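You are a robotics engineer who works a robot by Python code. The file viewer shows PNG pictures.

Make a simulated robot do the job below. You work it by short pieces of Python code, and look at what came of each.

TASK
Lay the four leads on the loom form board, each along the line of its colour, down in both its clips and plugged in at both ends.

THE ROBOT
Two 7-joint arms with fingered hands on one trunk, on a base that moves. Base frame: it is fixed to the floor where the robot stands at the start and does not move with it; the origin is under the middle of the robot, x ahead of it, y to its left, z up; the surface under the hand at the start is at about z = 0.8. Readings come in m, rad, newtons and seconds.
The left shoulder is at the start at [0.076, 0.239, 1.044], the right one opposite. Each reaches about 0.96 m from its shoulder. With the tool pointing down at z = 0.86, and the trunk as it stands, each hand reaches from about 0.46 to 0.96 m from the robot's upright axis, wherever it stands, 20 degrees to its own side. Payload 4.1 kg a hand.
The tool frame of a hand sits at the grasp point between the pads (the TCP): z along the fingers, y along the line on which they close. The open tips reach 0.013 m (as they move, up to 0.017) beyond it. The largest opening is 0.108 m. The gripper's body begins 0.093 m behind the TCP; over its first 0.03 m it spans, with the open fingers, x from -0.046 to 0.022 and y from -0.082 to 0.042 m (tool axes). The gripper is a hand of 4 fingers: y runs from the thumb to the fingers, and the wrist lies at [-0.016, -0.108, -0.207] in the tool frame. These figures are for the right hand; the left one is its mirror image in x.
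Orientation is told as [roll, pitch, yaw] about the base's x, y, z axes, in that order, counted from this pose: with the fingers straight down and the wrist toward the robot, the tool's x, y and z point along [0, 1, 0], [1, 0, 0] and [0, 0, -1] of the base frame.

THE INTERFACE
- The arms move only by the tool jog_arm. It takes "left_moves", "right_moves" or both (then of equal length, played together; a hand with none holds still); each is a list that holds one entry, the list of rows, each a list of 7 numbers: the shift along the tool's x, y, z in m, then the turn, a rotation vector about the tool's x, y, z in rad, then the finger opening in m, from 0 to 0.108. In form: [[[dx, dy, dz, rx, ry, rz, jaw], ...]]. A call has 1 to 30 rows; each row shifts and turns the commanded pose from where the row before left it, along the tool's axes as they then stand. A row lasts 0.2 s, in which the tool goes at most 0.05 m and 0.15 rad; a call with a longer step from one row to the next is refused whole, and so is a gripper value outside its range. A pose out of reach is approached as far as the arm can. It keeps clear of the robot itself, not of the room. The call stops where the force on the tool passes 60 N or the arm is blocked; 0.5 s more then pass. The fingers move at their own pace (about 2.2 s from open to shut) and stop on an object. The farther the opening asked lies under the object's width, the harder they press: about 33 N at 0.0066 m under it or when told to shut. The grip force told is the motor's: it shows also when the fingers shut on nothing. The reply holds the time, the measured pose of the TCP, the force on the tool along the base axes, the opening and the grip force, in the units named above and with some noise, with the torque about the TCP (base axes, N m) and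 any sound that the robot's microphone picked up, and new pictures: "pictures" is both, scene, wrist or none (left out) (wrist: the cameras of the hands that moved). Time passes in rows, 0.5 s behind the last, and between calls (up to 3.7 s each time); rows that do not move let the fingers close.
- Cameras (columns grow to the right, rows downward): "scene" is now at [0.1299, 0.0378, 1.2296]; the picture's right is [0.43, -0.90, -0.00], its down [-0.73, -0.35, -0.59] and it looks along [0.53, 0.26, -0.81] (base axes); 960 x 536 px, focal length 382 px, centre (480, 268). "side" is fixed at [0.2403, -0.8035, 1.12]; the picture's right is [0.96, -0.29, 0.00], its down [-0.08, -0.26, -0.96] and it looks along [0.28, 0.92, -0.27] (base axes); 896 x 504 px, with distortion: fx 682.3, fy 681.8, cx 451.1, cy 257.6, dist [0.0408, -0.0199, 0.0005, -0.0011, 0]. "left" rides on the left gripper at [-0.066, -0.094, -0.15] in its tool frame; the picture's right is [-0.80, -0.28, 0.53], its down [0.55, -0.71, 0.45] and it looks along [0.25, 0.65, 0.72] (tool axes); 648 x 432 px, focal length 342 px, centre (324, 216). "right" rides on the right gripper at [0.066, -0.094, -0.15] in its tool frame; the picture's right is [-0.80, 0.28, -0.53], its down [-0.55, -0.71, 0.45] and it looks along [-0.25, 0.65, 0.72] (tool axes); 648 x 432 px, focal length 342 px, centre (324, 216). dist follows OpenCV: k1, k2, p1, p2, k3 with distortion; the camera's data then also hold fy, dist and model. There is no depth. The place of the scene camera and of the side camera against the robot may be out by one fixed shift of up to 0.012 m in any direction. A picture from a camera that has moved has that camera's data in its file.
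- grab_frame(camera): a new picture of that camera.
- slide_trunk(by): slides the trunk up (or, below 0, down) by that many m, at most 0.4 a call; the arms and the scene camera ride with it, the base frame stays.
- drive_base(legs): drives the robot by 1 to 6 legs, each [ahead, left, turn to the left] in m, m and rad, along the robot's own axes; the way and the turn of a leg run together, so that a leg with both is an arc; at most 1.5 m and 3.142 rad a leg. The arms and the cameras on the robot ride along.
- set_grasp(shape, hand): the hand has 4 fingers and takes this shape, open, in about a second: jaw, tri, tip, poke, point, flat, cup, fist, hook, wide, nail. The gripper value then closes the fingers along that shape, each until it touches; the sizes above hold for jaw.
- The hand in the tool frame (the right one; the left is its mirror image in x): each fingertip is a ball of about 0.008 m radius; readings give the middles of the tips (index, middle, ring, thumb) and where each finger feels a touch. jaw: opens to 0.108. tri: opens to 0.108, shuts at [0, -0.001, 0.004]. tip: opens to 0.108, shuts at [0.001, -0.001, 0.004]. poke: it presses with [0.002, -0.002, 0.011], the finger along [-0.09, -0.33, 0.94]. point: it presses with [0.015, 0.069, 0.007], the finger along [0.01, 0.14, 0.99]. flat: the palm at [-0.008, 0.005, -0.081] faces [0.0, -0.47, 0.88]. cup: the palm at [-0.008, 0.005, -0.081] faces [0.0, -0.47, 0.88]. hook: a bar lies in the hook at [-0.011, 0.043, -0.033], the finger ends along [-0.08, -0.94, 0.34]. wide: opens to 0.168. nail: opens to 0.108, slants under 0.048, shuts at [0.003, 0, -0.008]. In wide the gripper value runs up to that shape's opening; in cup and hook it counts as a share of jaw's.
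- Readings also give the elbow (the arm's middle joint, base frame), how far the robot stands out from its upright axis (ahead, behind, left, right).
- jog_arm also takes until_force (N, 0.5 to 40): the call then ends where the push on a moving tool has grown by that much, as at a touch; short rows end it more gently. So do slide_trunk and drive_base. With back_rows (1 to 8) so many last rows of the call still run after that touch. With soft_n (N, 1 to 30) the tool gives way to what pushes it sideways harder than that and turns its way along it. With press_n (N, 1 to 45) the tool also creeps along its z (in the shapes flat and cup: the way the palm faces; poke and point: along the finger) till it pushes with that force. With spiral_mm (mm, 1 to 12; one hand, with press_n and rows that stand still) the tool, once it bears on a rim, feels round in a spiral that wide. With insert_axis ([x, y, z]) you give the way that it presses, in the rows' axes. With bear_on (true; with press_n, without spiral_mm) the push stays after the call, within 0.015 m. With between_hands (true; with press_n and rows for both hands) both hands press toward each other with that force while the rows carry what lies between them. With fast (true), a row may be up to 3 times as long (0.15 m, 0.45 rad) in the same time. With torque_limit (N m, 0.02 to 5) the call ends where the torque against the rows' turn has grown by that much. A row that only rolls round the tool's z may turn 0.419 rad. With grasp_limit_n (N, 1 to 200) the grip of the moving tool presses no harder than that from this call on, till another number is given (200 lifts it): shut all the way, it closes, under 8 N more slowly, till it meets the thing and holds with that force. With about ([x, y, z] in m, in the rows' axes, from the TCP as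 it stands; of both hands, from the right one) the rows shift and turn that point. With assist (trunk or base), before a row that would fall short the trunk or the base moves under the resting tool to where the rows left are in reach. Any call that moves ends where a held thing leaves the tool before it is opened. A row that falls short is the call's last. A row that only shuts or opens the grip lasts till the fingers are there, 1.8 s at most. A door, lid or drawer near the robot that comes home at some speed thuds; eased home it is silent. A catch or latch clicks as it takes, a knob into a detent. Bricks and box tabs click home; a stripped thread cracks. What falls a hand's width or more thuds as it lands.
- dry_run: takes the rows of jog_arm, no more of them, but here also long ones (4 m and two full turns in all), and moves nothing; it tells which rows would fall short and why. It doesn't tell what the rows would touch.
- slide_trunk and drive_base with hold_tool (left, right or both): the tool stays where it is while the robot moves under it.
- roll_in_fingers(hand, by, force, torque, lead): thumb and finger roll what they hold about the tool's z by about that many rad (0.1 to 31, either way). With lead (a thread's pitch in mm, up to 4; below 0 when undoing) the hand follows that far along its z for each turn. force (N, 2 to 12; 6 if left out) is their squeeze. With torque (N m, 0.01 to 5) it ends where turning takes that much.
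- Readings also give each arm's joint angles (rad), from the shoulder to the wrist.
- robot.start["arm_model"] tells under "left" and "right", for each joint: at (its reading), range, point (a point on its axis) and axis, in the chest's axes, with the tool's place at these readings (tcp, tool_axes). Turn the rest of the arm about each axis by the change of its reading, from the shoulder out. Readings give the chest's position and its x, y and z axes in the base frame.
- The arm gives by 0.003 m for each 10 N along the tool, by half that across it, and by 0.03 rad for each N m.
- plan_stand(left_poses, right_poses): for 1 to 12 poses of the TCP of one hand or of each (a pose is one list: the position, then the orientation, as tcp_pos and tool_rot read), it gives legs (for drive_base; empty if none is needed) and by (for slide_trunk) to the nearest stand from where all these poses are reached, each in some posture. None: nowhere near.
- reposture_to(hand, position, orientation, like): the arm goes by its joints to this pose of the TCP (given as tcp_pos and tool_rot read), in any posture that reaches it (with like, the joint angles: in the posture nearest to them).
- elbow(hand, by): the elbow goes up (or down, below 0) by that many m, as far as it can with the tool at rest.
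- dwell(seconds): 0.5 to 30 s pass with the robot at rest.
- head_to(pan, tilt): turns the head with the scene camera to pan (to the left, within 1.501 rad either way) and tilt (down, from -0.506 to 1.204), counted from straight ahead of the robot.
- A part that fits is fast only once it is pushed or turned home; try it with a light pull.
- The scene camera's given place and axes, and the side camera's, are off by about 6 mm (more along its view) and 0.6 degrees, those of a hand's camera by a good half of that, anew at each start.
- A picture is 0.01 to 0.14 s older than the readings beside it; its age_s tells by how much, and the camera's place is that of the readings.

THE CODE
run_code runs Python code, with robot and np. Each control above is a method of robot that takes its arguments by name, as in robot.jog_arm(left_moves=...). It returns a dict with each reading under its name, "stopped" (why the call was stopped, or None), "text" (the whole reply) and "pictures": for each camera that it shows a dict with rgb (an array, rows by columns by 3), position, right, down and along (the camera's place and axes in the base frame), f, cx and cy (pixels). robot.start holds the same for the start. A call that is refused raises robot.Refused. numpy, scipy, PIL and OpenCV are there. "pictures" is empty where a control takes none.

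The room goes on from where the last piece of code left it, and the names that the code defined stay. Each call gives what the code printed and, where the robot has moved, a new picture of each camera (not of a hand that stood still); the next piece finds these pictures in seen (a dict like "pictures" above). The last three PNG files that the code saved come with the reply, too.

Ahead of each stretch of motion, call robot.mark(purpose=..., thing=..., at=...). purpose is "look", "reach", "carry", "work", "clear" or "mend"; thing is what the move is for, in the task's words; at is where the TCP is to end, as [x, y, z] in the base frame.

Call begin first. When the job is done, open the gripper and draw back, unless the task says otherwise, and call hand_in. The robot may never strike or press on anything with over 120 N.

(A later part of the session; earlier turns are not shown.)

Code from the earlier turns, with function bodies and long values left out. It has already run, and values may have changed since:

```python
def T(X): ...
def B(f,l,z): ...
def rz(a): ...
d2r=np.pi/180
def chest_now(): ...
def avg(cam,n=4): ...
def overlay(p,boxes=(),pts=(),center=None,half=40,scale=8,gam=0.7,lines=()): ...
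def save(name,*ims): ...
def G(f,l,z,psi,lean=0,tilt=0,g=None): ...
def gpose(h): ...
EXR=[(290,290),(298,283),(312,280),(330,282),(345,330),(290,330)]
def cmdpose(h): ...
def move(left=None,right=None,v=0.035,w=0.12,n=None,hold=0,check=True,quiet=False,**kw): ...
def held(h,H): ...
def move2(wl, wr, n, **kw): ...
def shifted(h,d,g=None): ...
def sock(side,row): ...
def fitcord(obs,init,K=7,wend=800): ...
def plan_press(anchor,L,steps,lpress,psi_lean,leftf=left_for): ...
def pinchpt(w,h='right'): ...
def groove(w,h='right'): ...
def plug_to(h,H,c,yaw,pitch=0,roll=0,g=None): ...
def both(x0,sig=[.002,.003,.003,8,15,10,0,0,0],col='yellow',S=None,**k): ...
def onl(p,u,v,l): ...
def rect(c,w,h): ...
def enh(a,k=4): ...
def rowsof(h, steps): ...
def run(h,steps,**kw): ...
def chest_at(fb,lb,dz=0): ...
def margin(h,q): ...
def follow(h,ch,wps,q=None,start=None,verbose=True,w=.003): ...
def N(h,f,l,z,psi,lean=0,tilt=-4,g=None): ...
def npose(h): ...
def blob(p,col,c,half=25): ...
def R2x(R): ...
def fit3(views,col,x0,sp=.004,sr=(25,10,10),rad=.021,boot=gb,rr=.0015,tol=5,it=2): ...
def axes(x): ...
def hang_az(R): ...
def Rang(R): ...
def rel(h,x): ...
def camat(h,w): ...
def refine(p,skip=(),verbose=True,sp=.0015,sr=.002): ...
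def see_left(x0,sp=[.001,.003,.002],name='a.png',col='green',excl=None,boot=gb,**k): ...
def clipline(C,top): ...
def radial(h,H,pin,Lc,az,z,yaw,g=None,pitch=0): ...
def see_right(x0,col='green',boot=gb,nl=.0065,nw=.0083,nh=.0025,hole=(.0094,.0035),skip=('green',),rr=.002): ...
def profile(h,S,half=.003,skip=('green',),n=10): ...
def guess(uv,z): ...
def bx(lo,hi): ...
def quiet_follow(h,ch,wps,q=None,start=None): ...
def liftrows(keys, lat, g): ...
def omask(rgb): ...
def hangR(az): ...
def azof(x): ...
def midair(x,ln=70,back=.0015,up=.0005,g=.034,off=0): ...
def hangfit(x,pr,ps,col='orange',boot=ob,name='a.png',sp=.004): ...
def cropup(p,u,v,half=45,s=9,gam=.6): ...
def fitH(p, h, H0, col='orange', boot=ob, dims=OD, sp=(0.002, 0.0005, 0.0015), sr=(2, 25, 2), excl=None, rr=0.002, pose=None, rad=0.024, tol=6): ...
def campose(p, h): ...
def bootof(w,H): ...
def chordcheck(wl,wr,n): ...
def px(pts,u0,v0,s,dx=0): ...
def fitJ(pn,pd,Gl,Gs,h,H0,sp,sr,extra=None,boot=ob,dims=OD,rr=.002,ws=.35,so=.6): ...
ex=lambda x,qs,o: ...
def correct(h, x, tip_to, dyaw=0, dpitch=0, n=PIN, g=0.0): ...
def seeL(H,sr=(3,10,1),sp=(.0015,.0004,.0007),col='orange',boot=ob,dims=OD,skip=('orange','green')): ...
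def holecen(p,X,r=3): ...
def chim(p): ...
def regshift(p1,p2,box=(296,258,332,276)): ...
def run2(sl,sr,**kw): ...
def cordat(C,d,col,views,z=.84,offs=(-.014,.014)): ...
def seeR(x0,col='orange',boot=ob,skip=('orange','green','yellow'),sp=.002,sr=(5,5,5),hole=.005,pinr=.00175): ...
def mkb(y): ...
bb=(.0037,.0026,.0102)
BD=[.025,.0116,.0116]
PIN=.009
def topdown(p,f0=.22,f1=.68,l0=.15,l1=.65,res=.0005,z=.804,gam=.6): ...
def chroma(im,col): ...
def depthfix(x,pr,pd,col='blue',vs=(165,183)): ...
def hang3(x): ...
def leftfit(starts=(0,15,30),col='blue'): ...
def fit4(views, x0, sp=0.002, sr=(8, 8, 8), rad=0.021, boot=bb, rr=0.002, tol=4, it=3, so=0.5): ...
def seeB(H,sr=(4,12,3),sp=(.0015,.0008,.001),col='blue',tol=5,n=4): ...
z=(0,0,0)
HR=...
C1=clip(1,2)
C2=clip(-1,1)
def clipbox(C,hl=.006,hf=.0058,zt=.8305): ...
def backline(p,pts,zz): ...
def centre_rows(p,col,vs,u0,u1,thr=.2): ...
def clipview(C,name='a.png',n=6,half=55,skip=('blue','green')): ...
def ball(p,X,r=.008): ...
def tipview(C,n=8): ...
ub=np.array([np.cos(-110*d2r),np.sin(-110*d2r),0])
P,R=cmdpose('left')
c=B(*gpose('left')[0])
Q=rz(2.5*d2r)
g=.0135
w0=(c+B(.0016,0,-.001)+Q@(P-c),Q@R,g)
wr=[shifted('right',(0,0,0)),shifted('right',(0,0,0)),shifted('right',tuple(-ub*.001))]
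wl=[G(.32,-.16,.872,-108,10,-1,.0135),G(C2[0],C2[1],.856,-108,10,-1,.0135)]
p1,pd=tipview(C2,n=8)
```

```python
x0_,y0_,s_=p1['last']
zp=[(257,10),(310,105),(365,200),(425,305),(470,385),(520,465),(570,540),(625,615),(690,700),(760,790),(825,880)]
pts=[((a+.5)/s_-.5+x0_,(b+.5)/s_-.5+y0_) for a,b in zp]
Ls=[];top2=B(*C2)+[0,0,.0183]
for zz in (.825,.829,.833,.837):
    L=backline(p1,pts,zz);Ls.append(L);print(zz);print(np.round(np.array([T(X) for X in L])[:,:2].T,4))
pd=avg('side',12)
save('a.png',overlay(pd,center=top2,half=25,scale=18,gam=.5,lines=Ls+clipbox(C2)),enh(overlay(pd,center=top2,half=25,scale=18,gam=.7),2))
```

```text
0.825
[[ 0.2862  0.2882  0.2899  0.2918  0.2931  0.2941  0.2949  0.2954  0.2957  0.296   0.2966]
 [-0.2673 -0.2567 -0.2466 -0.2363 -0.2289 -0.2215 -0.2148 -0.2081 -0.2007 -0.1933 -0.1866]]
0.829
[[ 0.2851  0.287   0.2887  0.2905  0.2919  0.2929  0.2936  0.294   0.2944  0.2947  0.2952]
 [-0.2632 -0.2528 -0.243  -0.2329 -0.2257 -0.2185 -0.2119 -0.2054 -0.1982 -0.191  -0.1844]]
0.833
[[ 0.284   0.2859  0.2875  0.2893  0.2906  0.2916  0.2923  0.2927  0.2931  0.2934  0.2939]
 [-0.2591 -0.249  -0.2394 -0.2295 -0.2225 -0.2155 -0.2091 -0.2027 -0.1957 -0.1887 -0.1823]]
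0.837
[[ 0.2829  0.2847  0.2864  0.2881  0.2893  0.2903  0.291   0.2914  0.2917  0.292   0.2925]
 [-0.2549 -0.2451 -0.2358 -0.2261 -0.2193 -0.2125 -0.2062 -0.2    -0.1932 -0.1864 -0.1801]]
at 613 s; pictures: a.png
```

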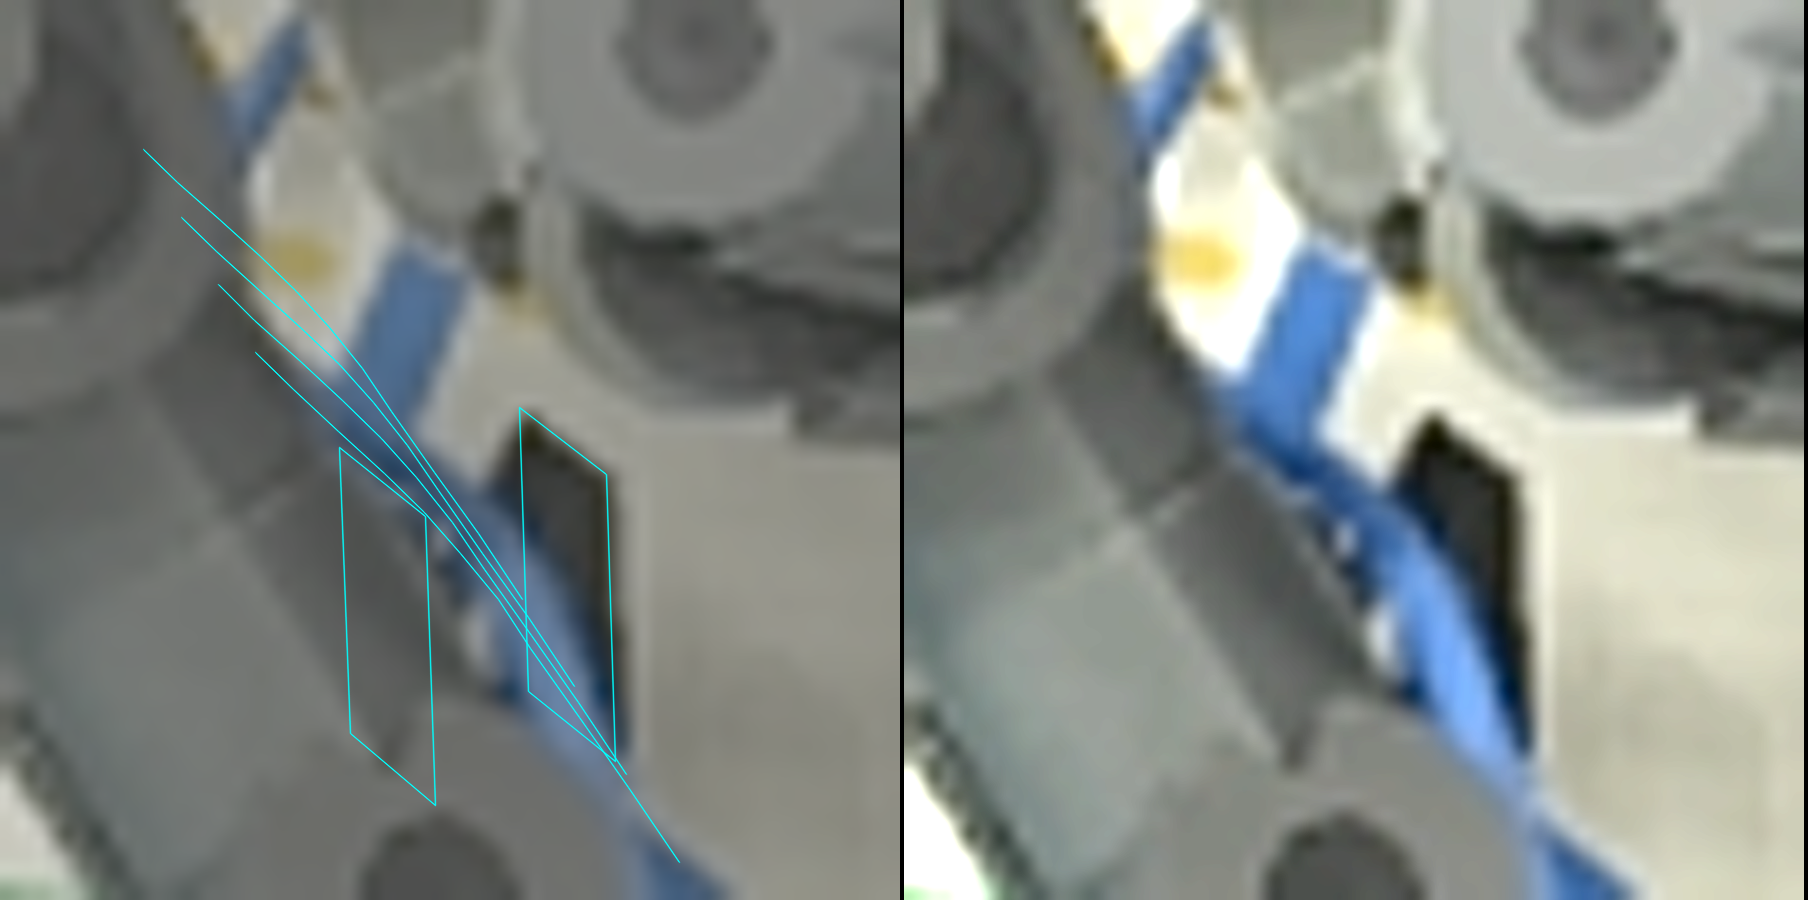

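```python
robot.mark(purpose='work',thing='blue lead (press it into its right clip)',at=[float(v) for v in G(.2933,-.221,.8225,-101,10,-1)[0]])
r=move(left=[G(.2935,-.2217,.8395,-101,10,-1,.0135)],n=4,hold=1)
p1,pd=tipview(C2,n=8)
```

```text
{'right_touch': [[0.001, 0.0043, 0.0046], None, None, [0.0003, -0.0067, 0.0033]]}
left G [ 0.2938 -0.2213  0.839 ] [-101.1   10.2   -1.2] F [0.4 0.4 0.6] w 0.0133 gf 0.1 q [ 1.44  0.26 -2.12  1.48  0.37 -0.02  0.85] elb [0.24 0.16 1.26]
left lines 18 [('green', 3), ('green', 5), ('orange', 5), ('yellow', 3)] shift mm [-0.3  1.5 -0.2] sd [0.4 0.9 0.7] cost 0.023
tips [ 0.29   -0.2358  0.8379] [ 0.2965 -0.2059  0.8392] true [ 0.2903 -0.2348  0.8368] [ 0.2969 -0.2049  0.838 ]
at 615 s; pictures: scene, left, side, a.png
```

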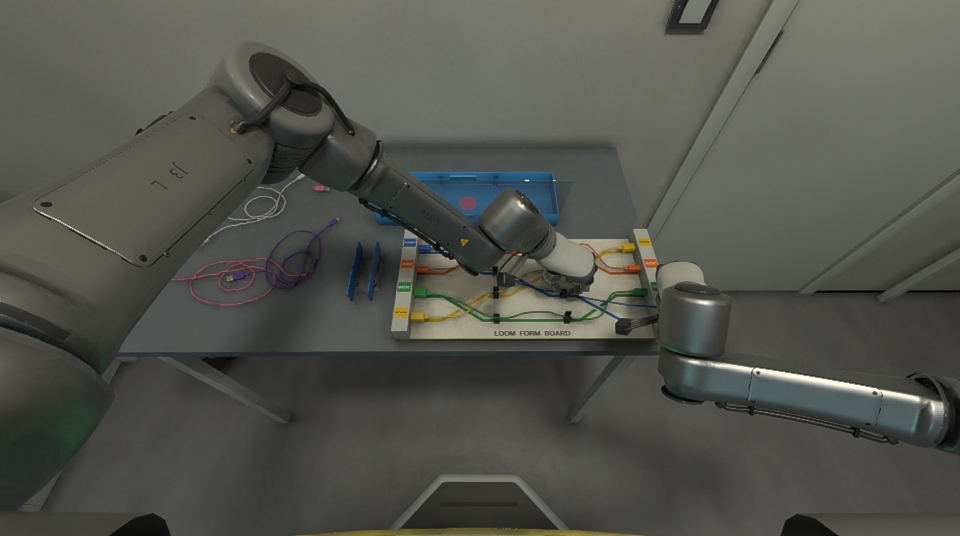

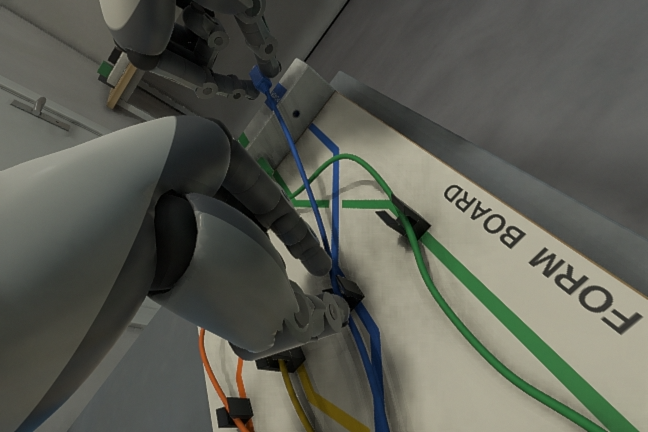

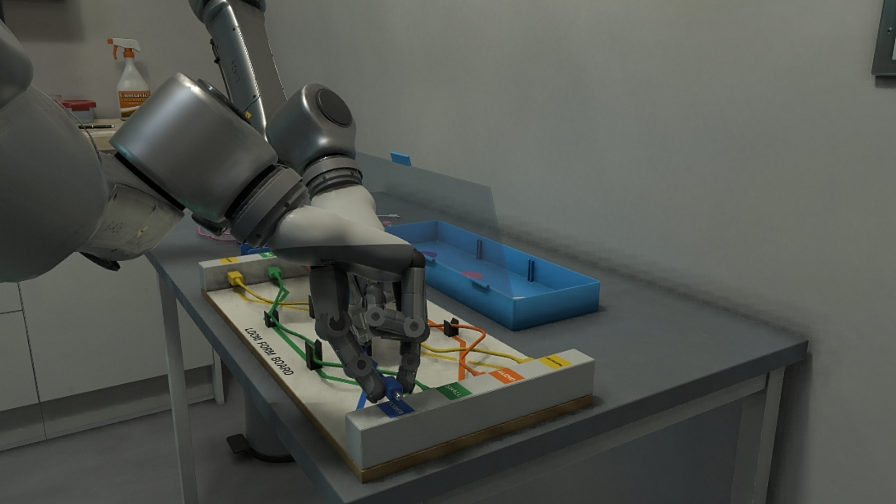

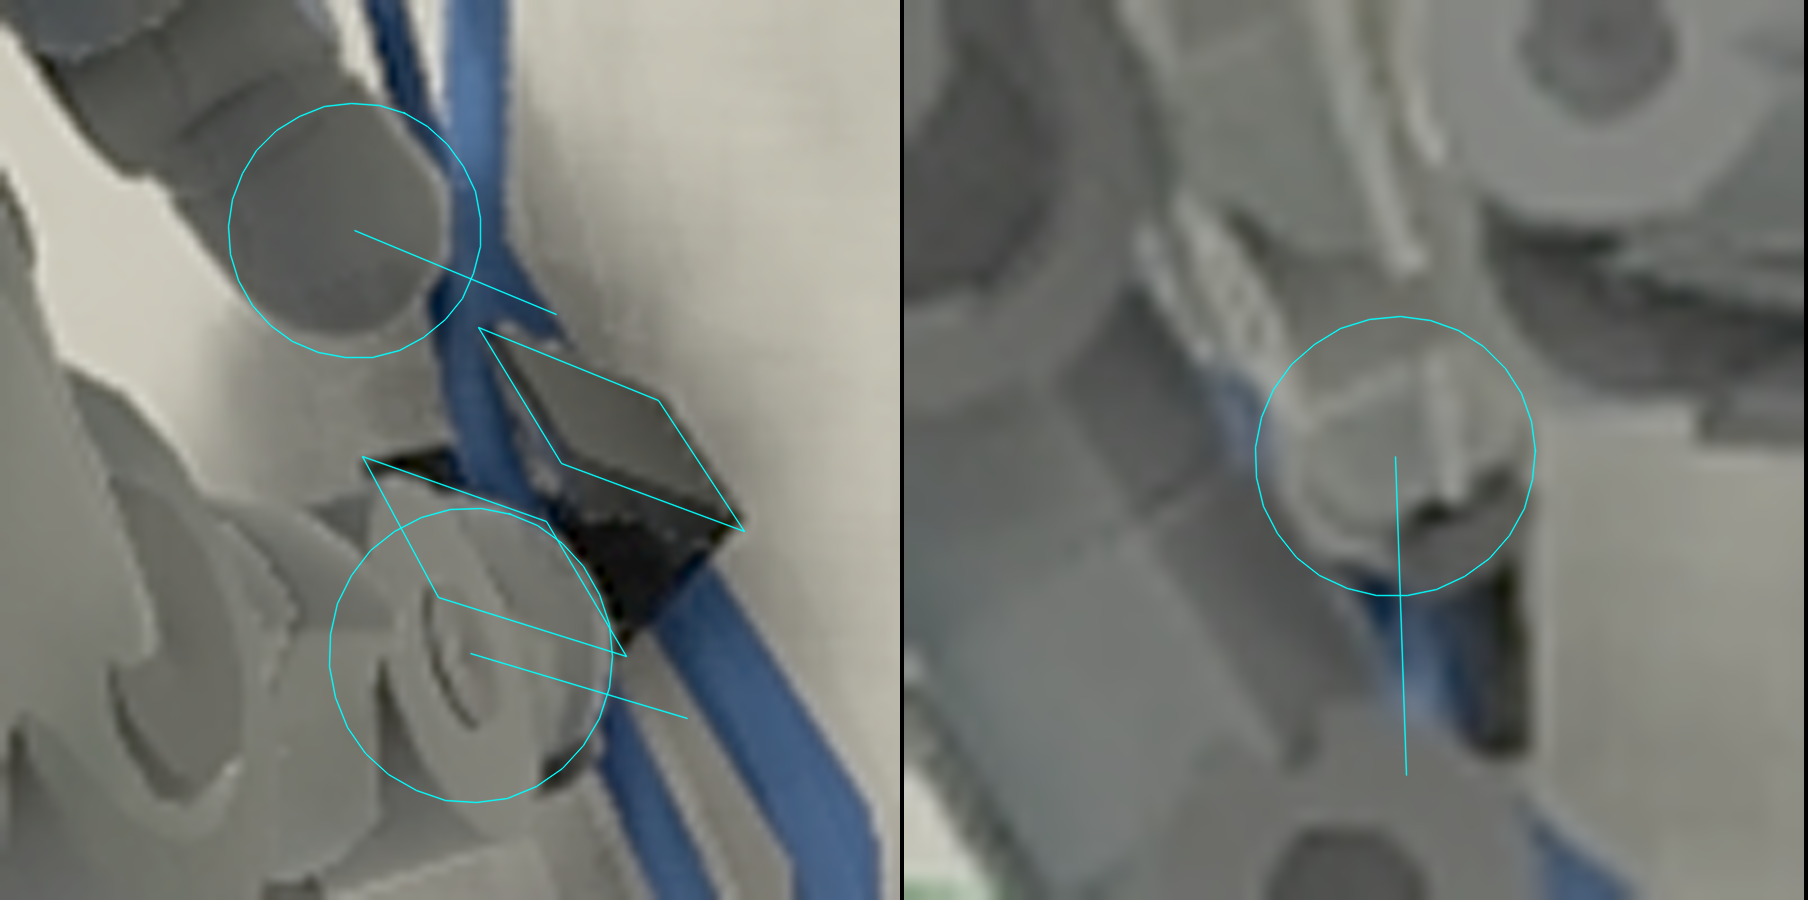

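```python
ub=np.array([np.cos(-110*d2r),np.sin(-110*d2r),0])
wl=[shifted('left',(0,-.0005,-.008),.0135),shifted('left',(0,-.0005,-.0168),.0135)]
wr=[shifted('right',tuple(-ub*.0012)),shifted('right',tuple(-ub*.0035))]
r=move2(wl,wr,[3,4],hold=2,until_force=22)
p1,pd=tipview(C2,n=5)
```

```text
{'right_touch': [[0.0004, 0.0054, 0.0041], None, None, [0.0004, -0.0071, 0.0024]]}
left G [ 0.2932 -0.2207  0.8244] [-101.1   10.2   -1.2] F [ 0.9 -1.4  6.1] w 0.0139 gf 0.1 q [ 1.41  0.24 -2.12  1.44  0.36 -0.02  0.83] elb [0.24 0.16 1.24]
right G [ 0.2377 -0.4002  0.8682] [-10.5 -22.3   1.8] F [ 0.2  1.  -0.2] w 0.0079 gf 5.0 q [ 0.34  1.06 -1.19  2.22 -0.12 -1.59  1.4 ] elb [-0.04 -0.6   1.12]
left lines 8 [('green', 3), ('green', 5)] shift mm [ 0.7  1.9 -1.7] sd [0.9 2.1 2.2] cost 0.051
tips [ 0.2909 -0.2353  0.8239] [ 0.2954 -0.2076  0.824 ] true [ 0.2913 -0.2343  0.8234] [ 0.2958 -0.2066  0.8236]
at 617 s; pictures: scene, right, left, side, a.png
```

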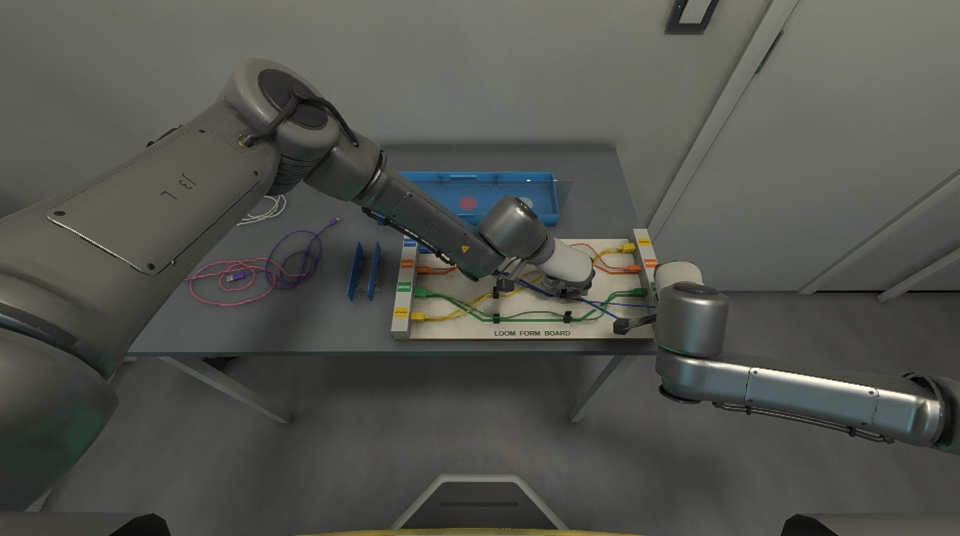

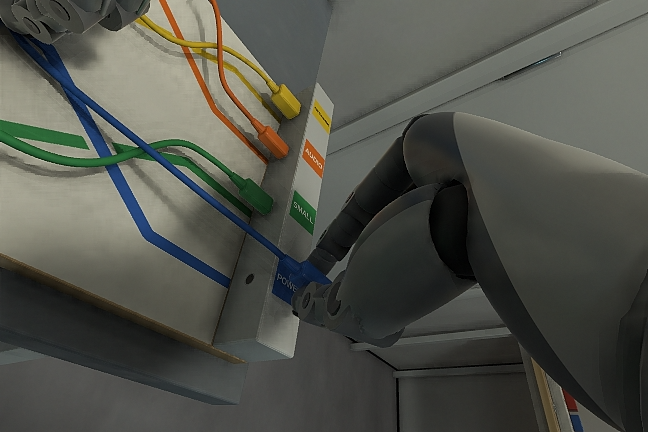

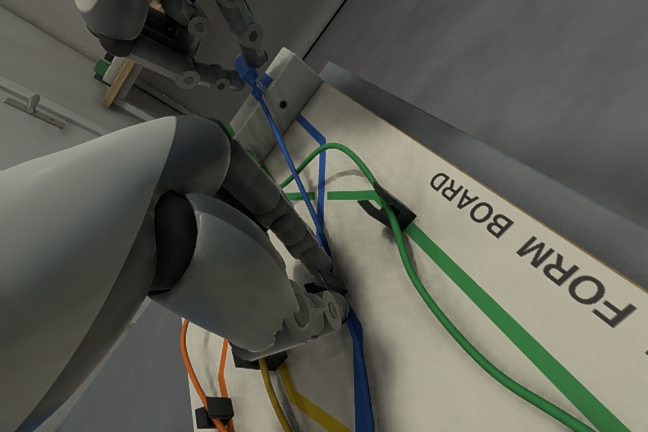

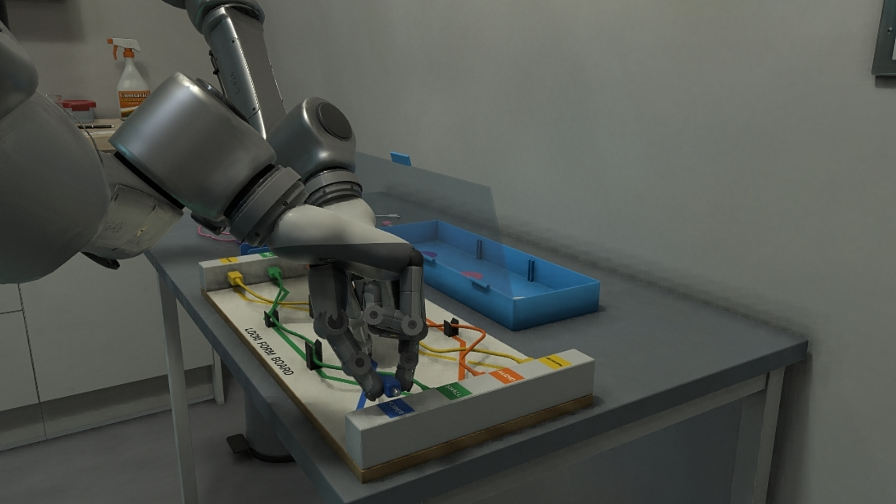

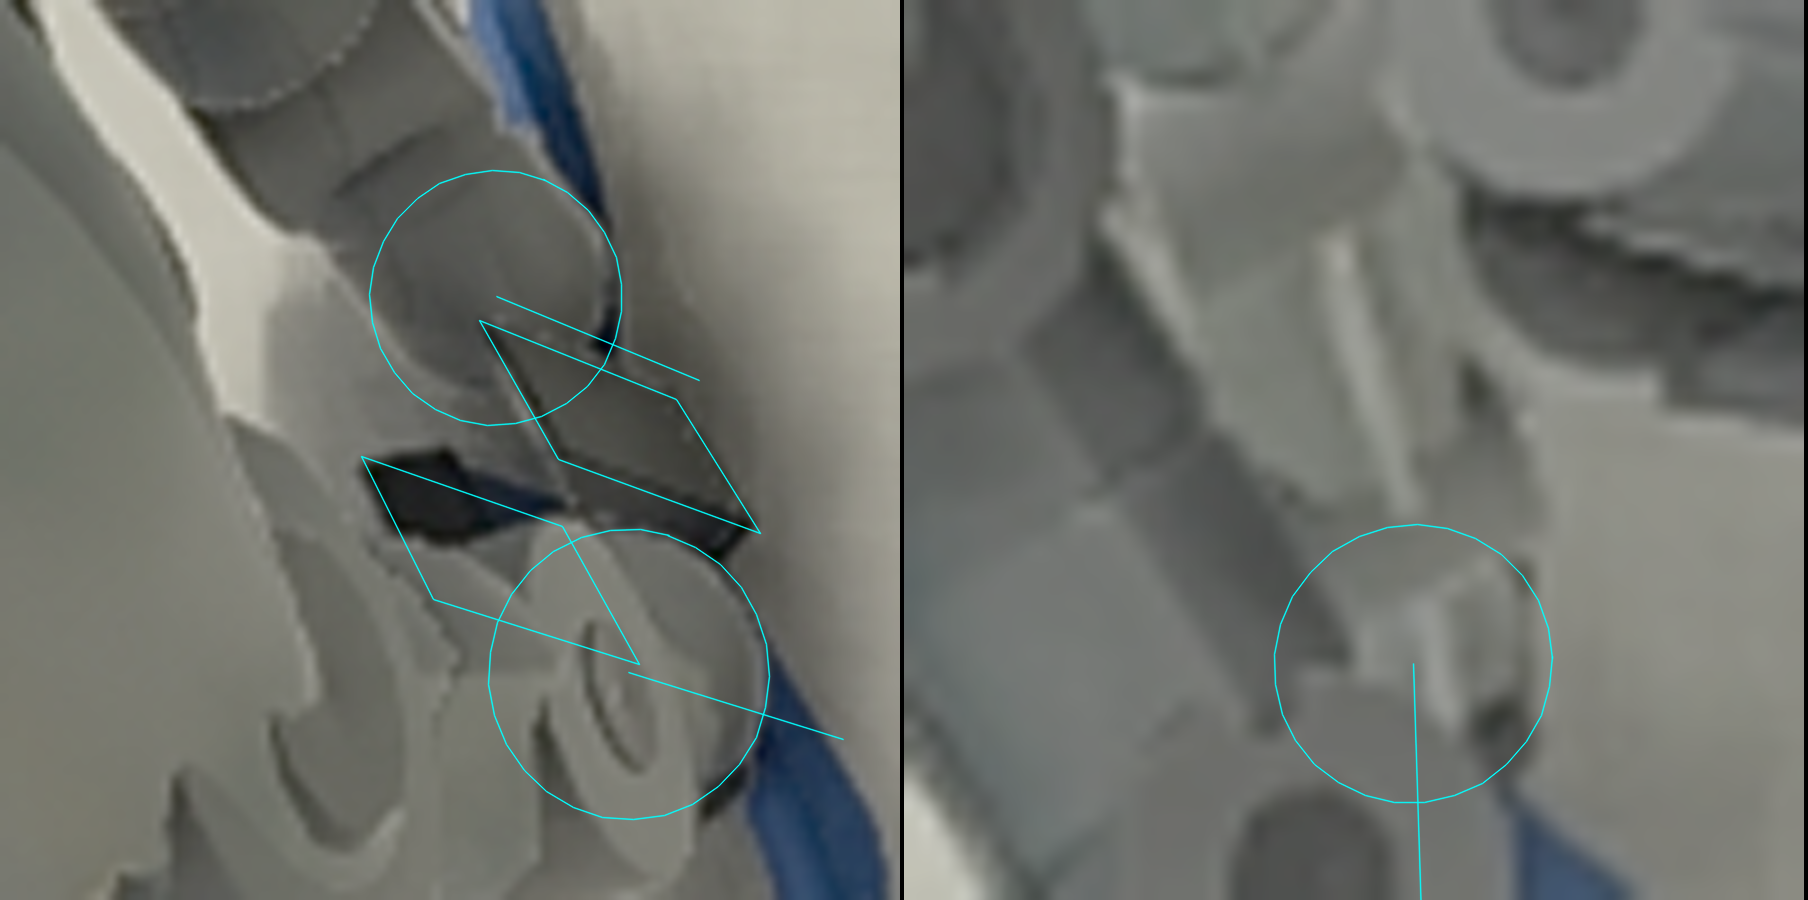

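```python
S=sock(-1,0)
pr=avg('right',3);pr['excl']=EXR
x_,H_=fitH(pr,'right',HR,col='navy',boot=bb,dims=BD,excl=EXR,pose=campose(pr,'right'),tol=4,sp=(.0015,.0005,.0015),sr=(2,6,2));print(np.round(x_[:6],4));rel('right',x_)
wr=[plug_to('right',HR,[.2395,-.385,.8675],-97,0,0,0.),plug_to('right',HR,[S[0],-.359,.861],-92,0,0,0.),plug_to('right',HR,[S[0],S[1]+PIN+.0125+.0095,S[2]+.001],-90,0,0,0.)]
wl=[G(.2932,-.2207,.842,-101,10,-1,.0135),G(.289,-.219,.872,-102,7,-1,.0135),G(.284,-.218,.888,-103,4,-1,.0135)]
ch=chest_now();follow('right',ch,wr);follow('left',ch,wl)
robot.mark(purpose='carry',thing='blue lead (right plug to its socket)',at=[float(v) for v in wr[-1][0]])
r=move2(wl,wr,[3,4,5],hold=1)
x0=np.r_[held('right',HR)[0],-90,0,0,BD]
x_,pl,pr=seeR(x0,col='blue',boot=bb,skip=('blue',),hole=.007,pinr=.00275)
```

```text
shift mm [-0.8 -0.  -0.9] turn deg [ 0.1 -8.6  0.1] sd [0.5 0.5 0.5 1.9 2.  1.7] cost 0.073
[   0.2367   -0.3973    0.8673 -100.1433    8.6125    0.4377]
plug centre from the tips (nose, side, up) mm [-1.8  0.3  0.3] tip line in plug axes [-0.04  1.   -0.01]
[ 0.241 -0.385  0.871] err 0.0000 marg 0.30 q [ 0.36  1.04 -1.21  2.22 -0.12 -1.57  1.36] elb [-0.04 -0.6   1.12] {'Rblk': 0.012}
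[ 0.242 -0.359  0.865] err 0.0000 marg 0.31 q [ 0.38  1.01 -1.26  2.21 -0.16 -1.54  1.32] elb [-0.03 -0.59  1.11] {'Rblk': 0.02}
[ 0.242 -0.354  0.835] err 0.0000 marg 0.39 q [ 0.36  0.98 -1.29  2.13 -0.21 -1.47  1.33] elb [-0.03 -0.59  1.1 ] {'Rblk': 0.021}
[ 0.293 -0.22   0.846] err 0.0000 marg 0.45 q [ 1.44  0.26 -2.12  1.48  0.37 -0.02  0.85] elb [0.24 0.16 1.26] {}
[ 0.289 -0.219  0.876] err 0.0000 marg 0.41 q [ 1.54  0.27 -2.16  1.52  0.42  0.06  0.9 ] elb [0.24 0.15 1.3 ] {}
[ 0.284 -0.218  0.892] err 0.0000 marg 0.37 q [ 1.61  0.26 -2.2   1.53  0.46  0.14  0.94] elb [0.25 0.14 1.32] {}
{'right_touch': [[0.0012, 0.005, 0.004], None, None, [-0.0003, -0.0067, 0.0028]]}
left G [ 0.2838 -0.2197  0.8859] [-102.9    3.9   -0.7] F [ 0.8 -0.   0. ] w 0.0151 gf 0.0 q [ 1.61  0.27 -2.19  1.54  0.47  0.13  0.93] elb [0.24 0.15 1.32]
right G [ 0.2429 -0.3546  0.8321] [ -0.2 -22.3   1.5] F [-0.6  0.1 -0.4] w 0.008 gf 6.3 q [ 0.35  0.98 -1.28  2.14 -0.22 -1.47  1.33] elb [-0.04 -0.58  1.1 ]
plug [  0.2424  -0.3547   0.8301 -89.062    3.0509  -0.0153] 0.053 pin [ 0.2428 -0.3761  0.8312] front [ 0.2426 -0.3672  0.8308] shift [-0.0007 -0.0008  0.0003] [-0.001   0.     -0.0004] sd [0.0002 0.0003 0.0002 2.3788 0.943  0.788 ]
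at 620 s; pictures: scene, right, left, side, a.png, b.png
```

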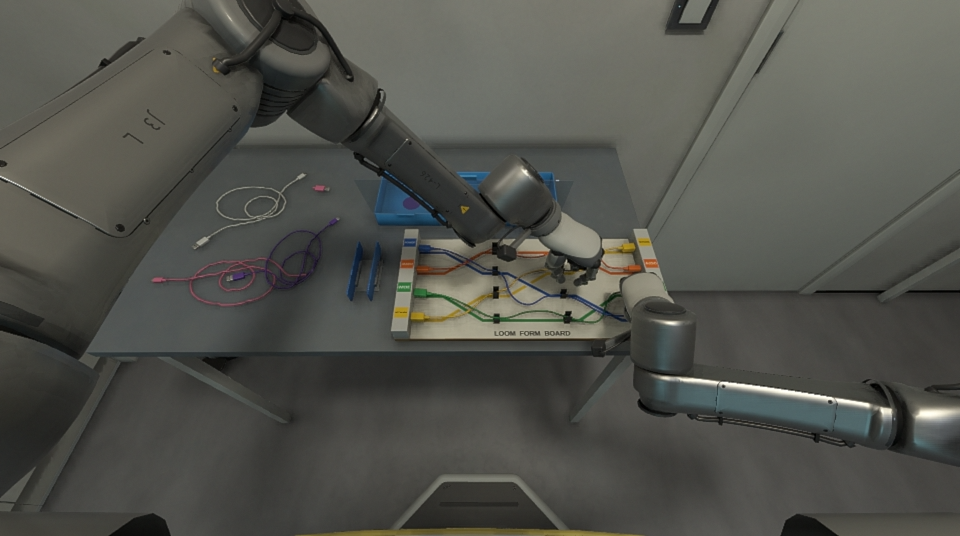

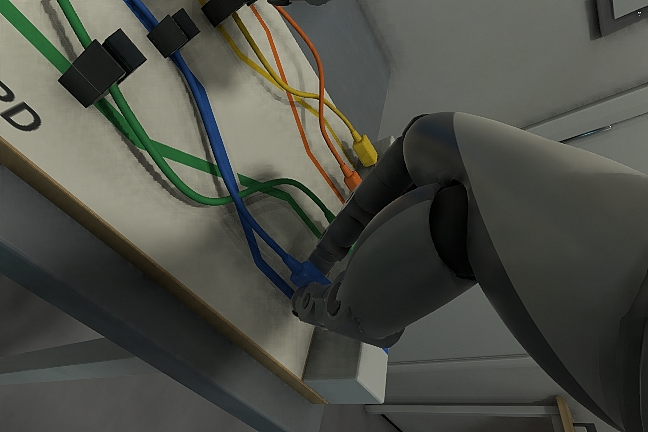

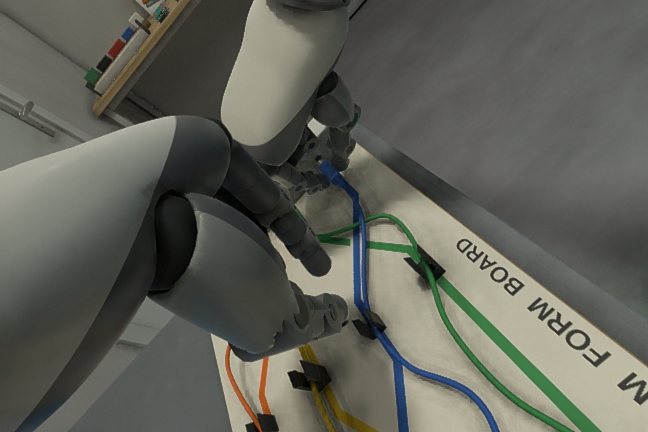

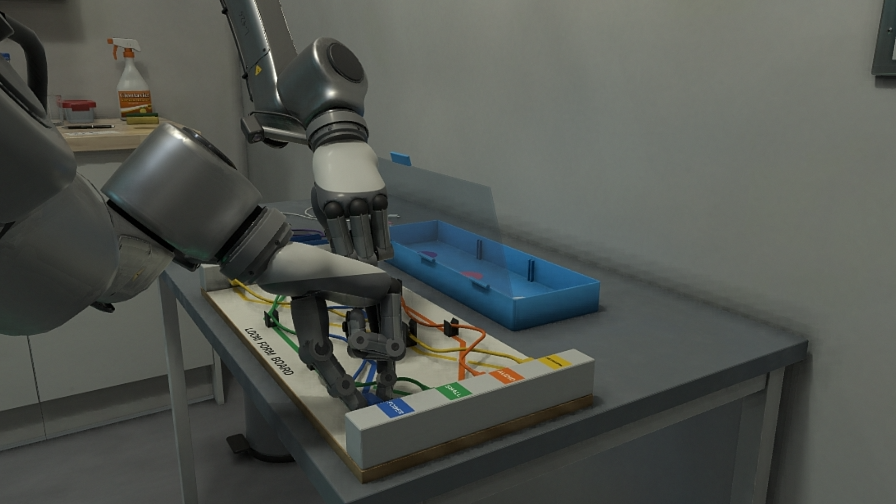

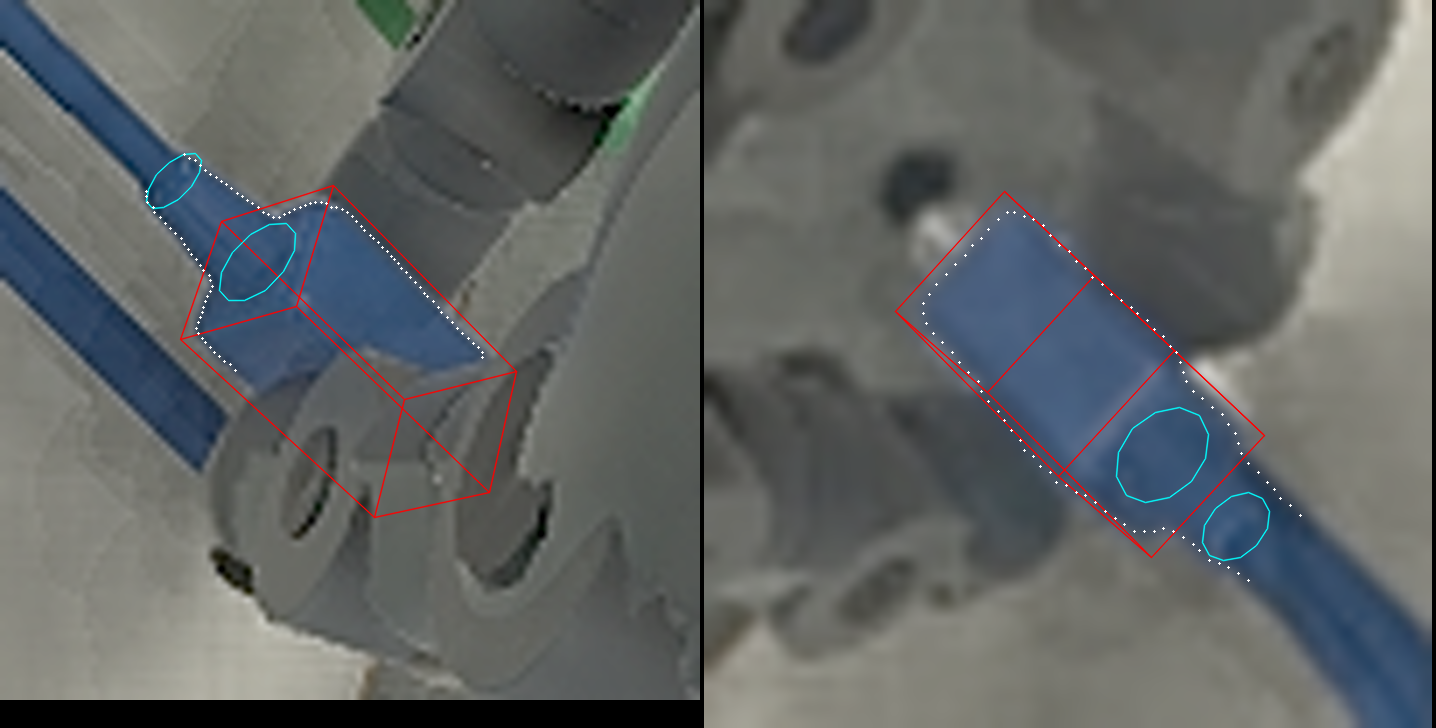

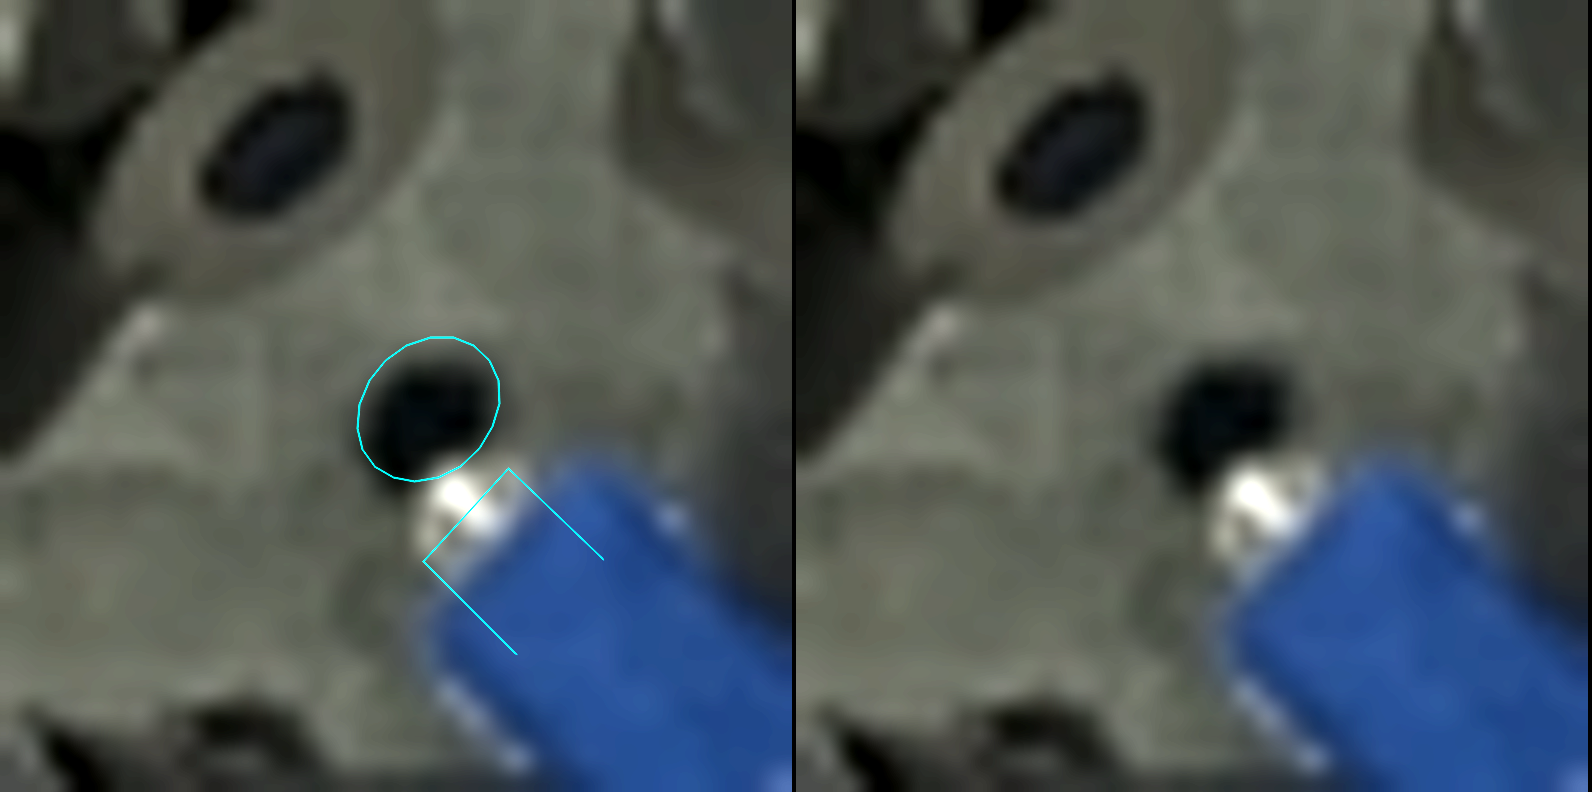

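```python
w=correct('right',x_,[S[0]+.0004,S[1]+.0028,S[2]],dyaw=-.7,dpitch=-2.8,n=PIN)
r=move(right=[w],n=3,hold=1)
x0=x_.copy();x0[:3]=[S[0]+.0004,S[1]+.0028+.0215,S[2]];x0[3]=-90;x0[4]=0
x_,pl,pr=seeR(x0,col='blue',boot=bb,skip=('blue',),hole=.007,pinr=.00275)
```

```text
{'right_touch': [[0.0014, 0.0048, 0.0038], None, None, [-0.0004, -0.0066, 0.0043]]}
right G [ 0.2402 -0.3622  0.8303] [ -0.9 -19.7   1.4] F [0.4 0.5 0.6] w 0.0065 gf 6.1 q [ 0.33  1.02 -1.25  2.15 -0.2  -1.41  1.36] elb [-0.04 -0.59  1.11]
plug [  0.2402  -0.3622   0.8286 -90.6948   1.754    0.9151] 0.045 pin [ 0.24   -0.3836  0.8292] front [ 0.2401 -0.3746  0.8289] shift [ 0.     -0.0004 -0.0007] [-0.001   0.0001 -0.0004] sd [0.0002 0.0003 0.0002 2.3748 1.0094 0.7891]
at 622 s; pictures: scene, right, side, a.png, b.png
```

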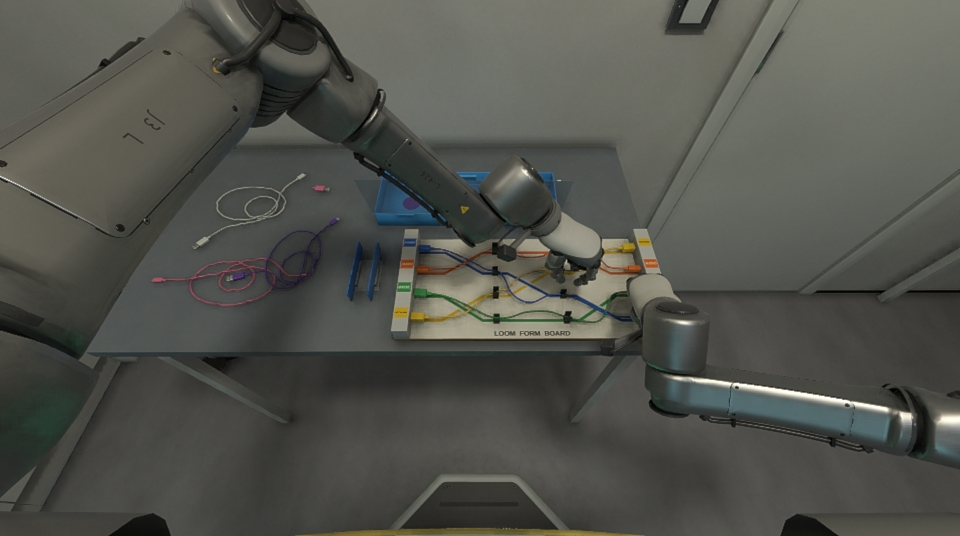

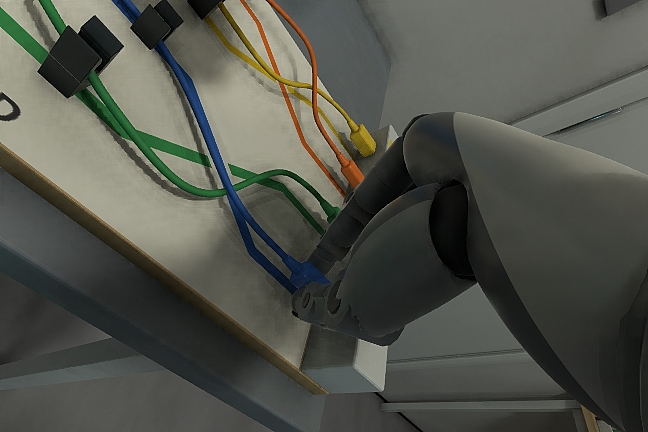

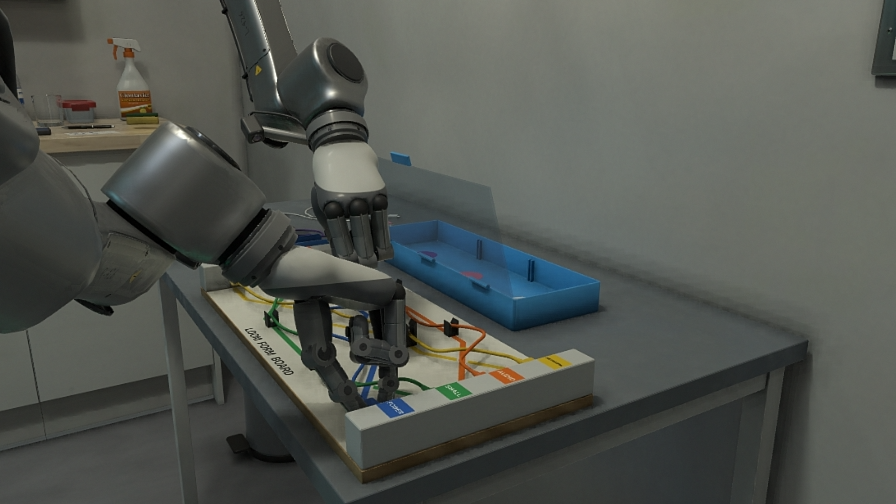

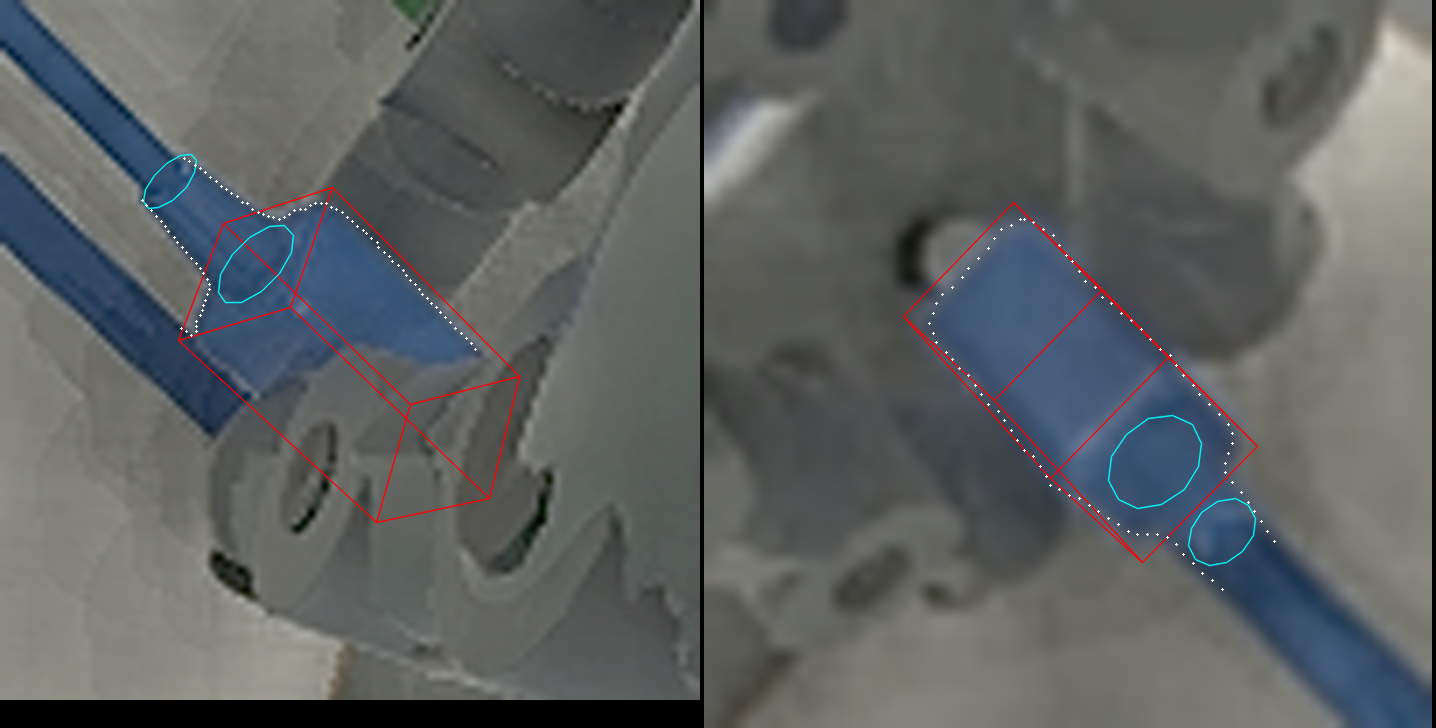

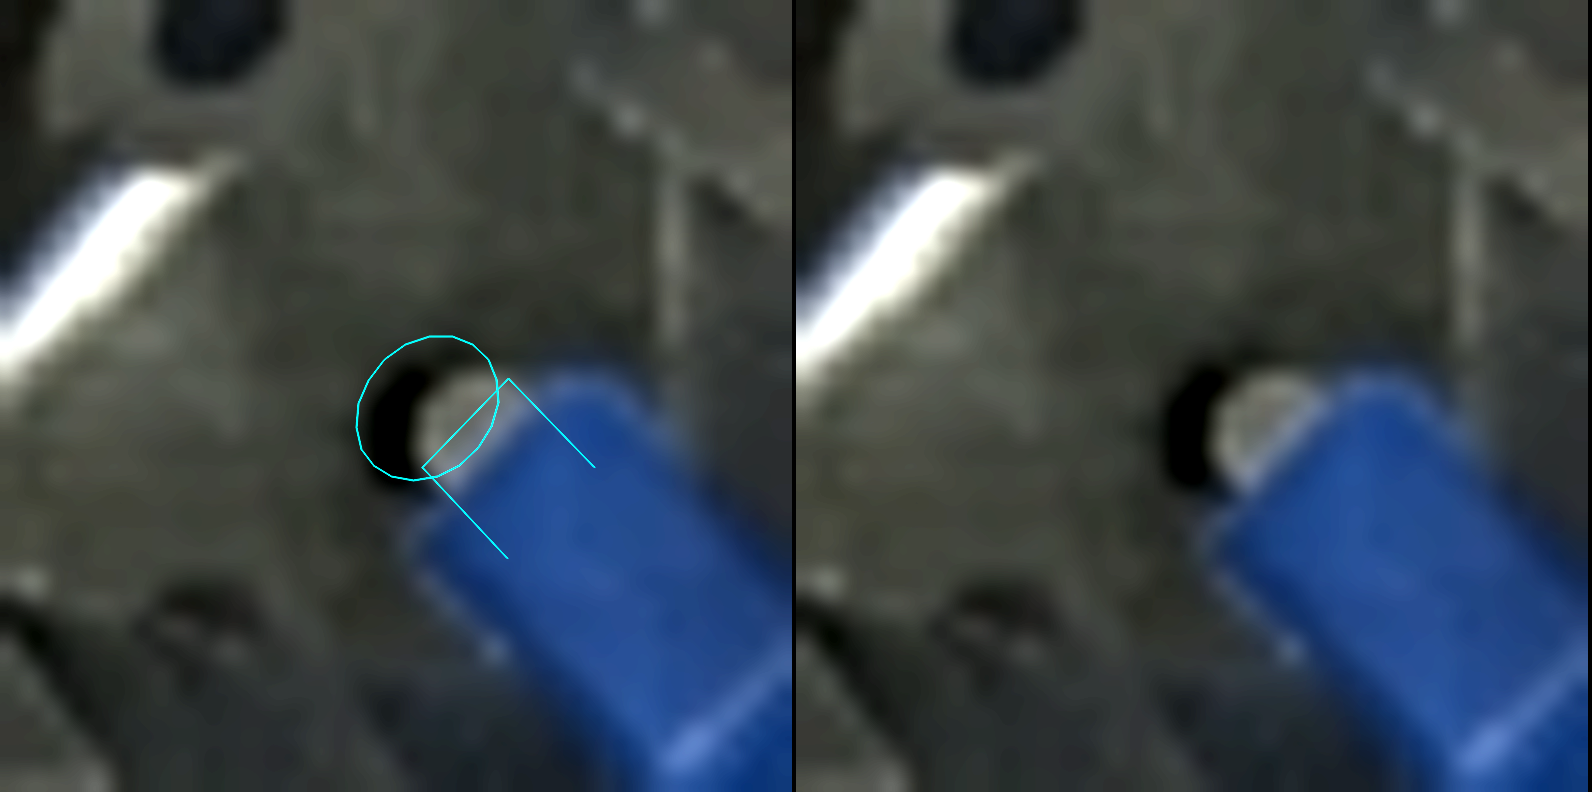

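```python
r=run('right',[((.0012,.0002,.001),0.),(z,0.)])
x0=x_.copy();x0[:3]+=[.0011,0,.0009]
x_,pl,pr=seeR(x0,col='blue',boot=bb,skip=('blue',),hole=.007,pinr=.00275)
```

```text
{'right_touch': [[0.0014, 0.0052, 0.0034], None, None, [-0.0006, -0.0063, 0.0027]]}
right G [ 0.2426 -0.3632  0.8305] [ -0.9 -19.7   1.4] F [0.3 0.1 0.1] w 0.0076 gf 6.4 q [ 0.33  1.02 -1.25  2.15 -0.2  -1.41  1.36] elb [-0.05 -0.59  1.11]
plug [  0.2415  -0.3622   0.8302 -89.781    0.2858   0.5646] 0.042 pin [ 0.2416 -0.3837  0.8303] front [ 0.2416 -0.3747  0.8302] shift [-0.0002 -0.0004 -0.001 ] [-0.001   0.0001 -0.0004] sd [0.0002 0.0003 0.0002 2.4321 0.9319 0.7564]
at 622 s; pictures: scene, side, a.png, b.png
```

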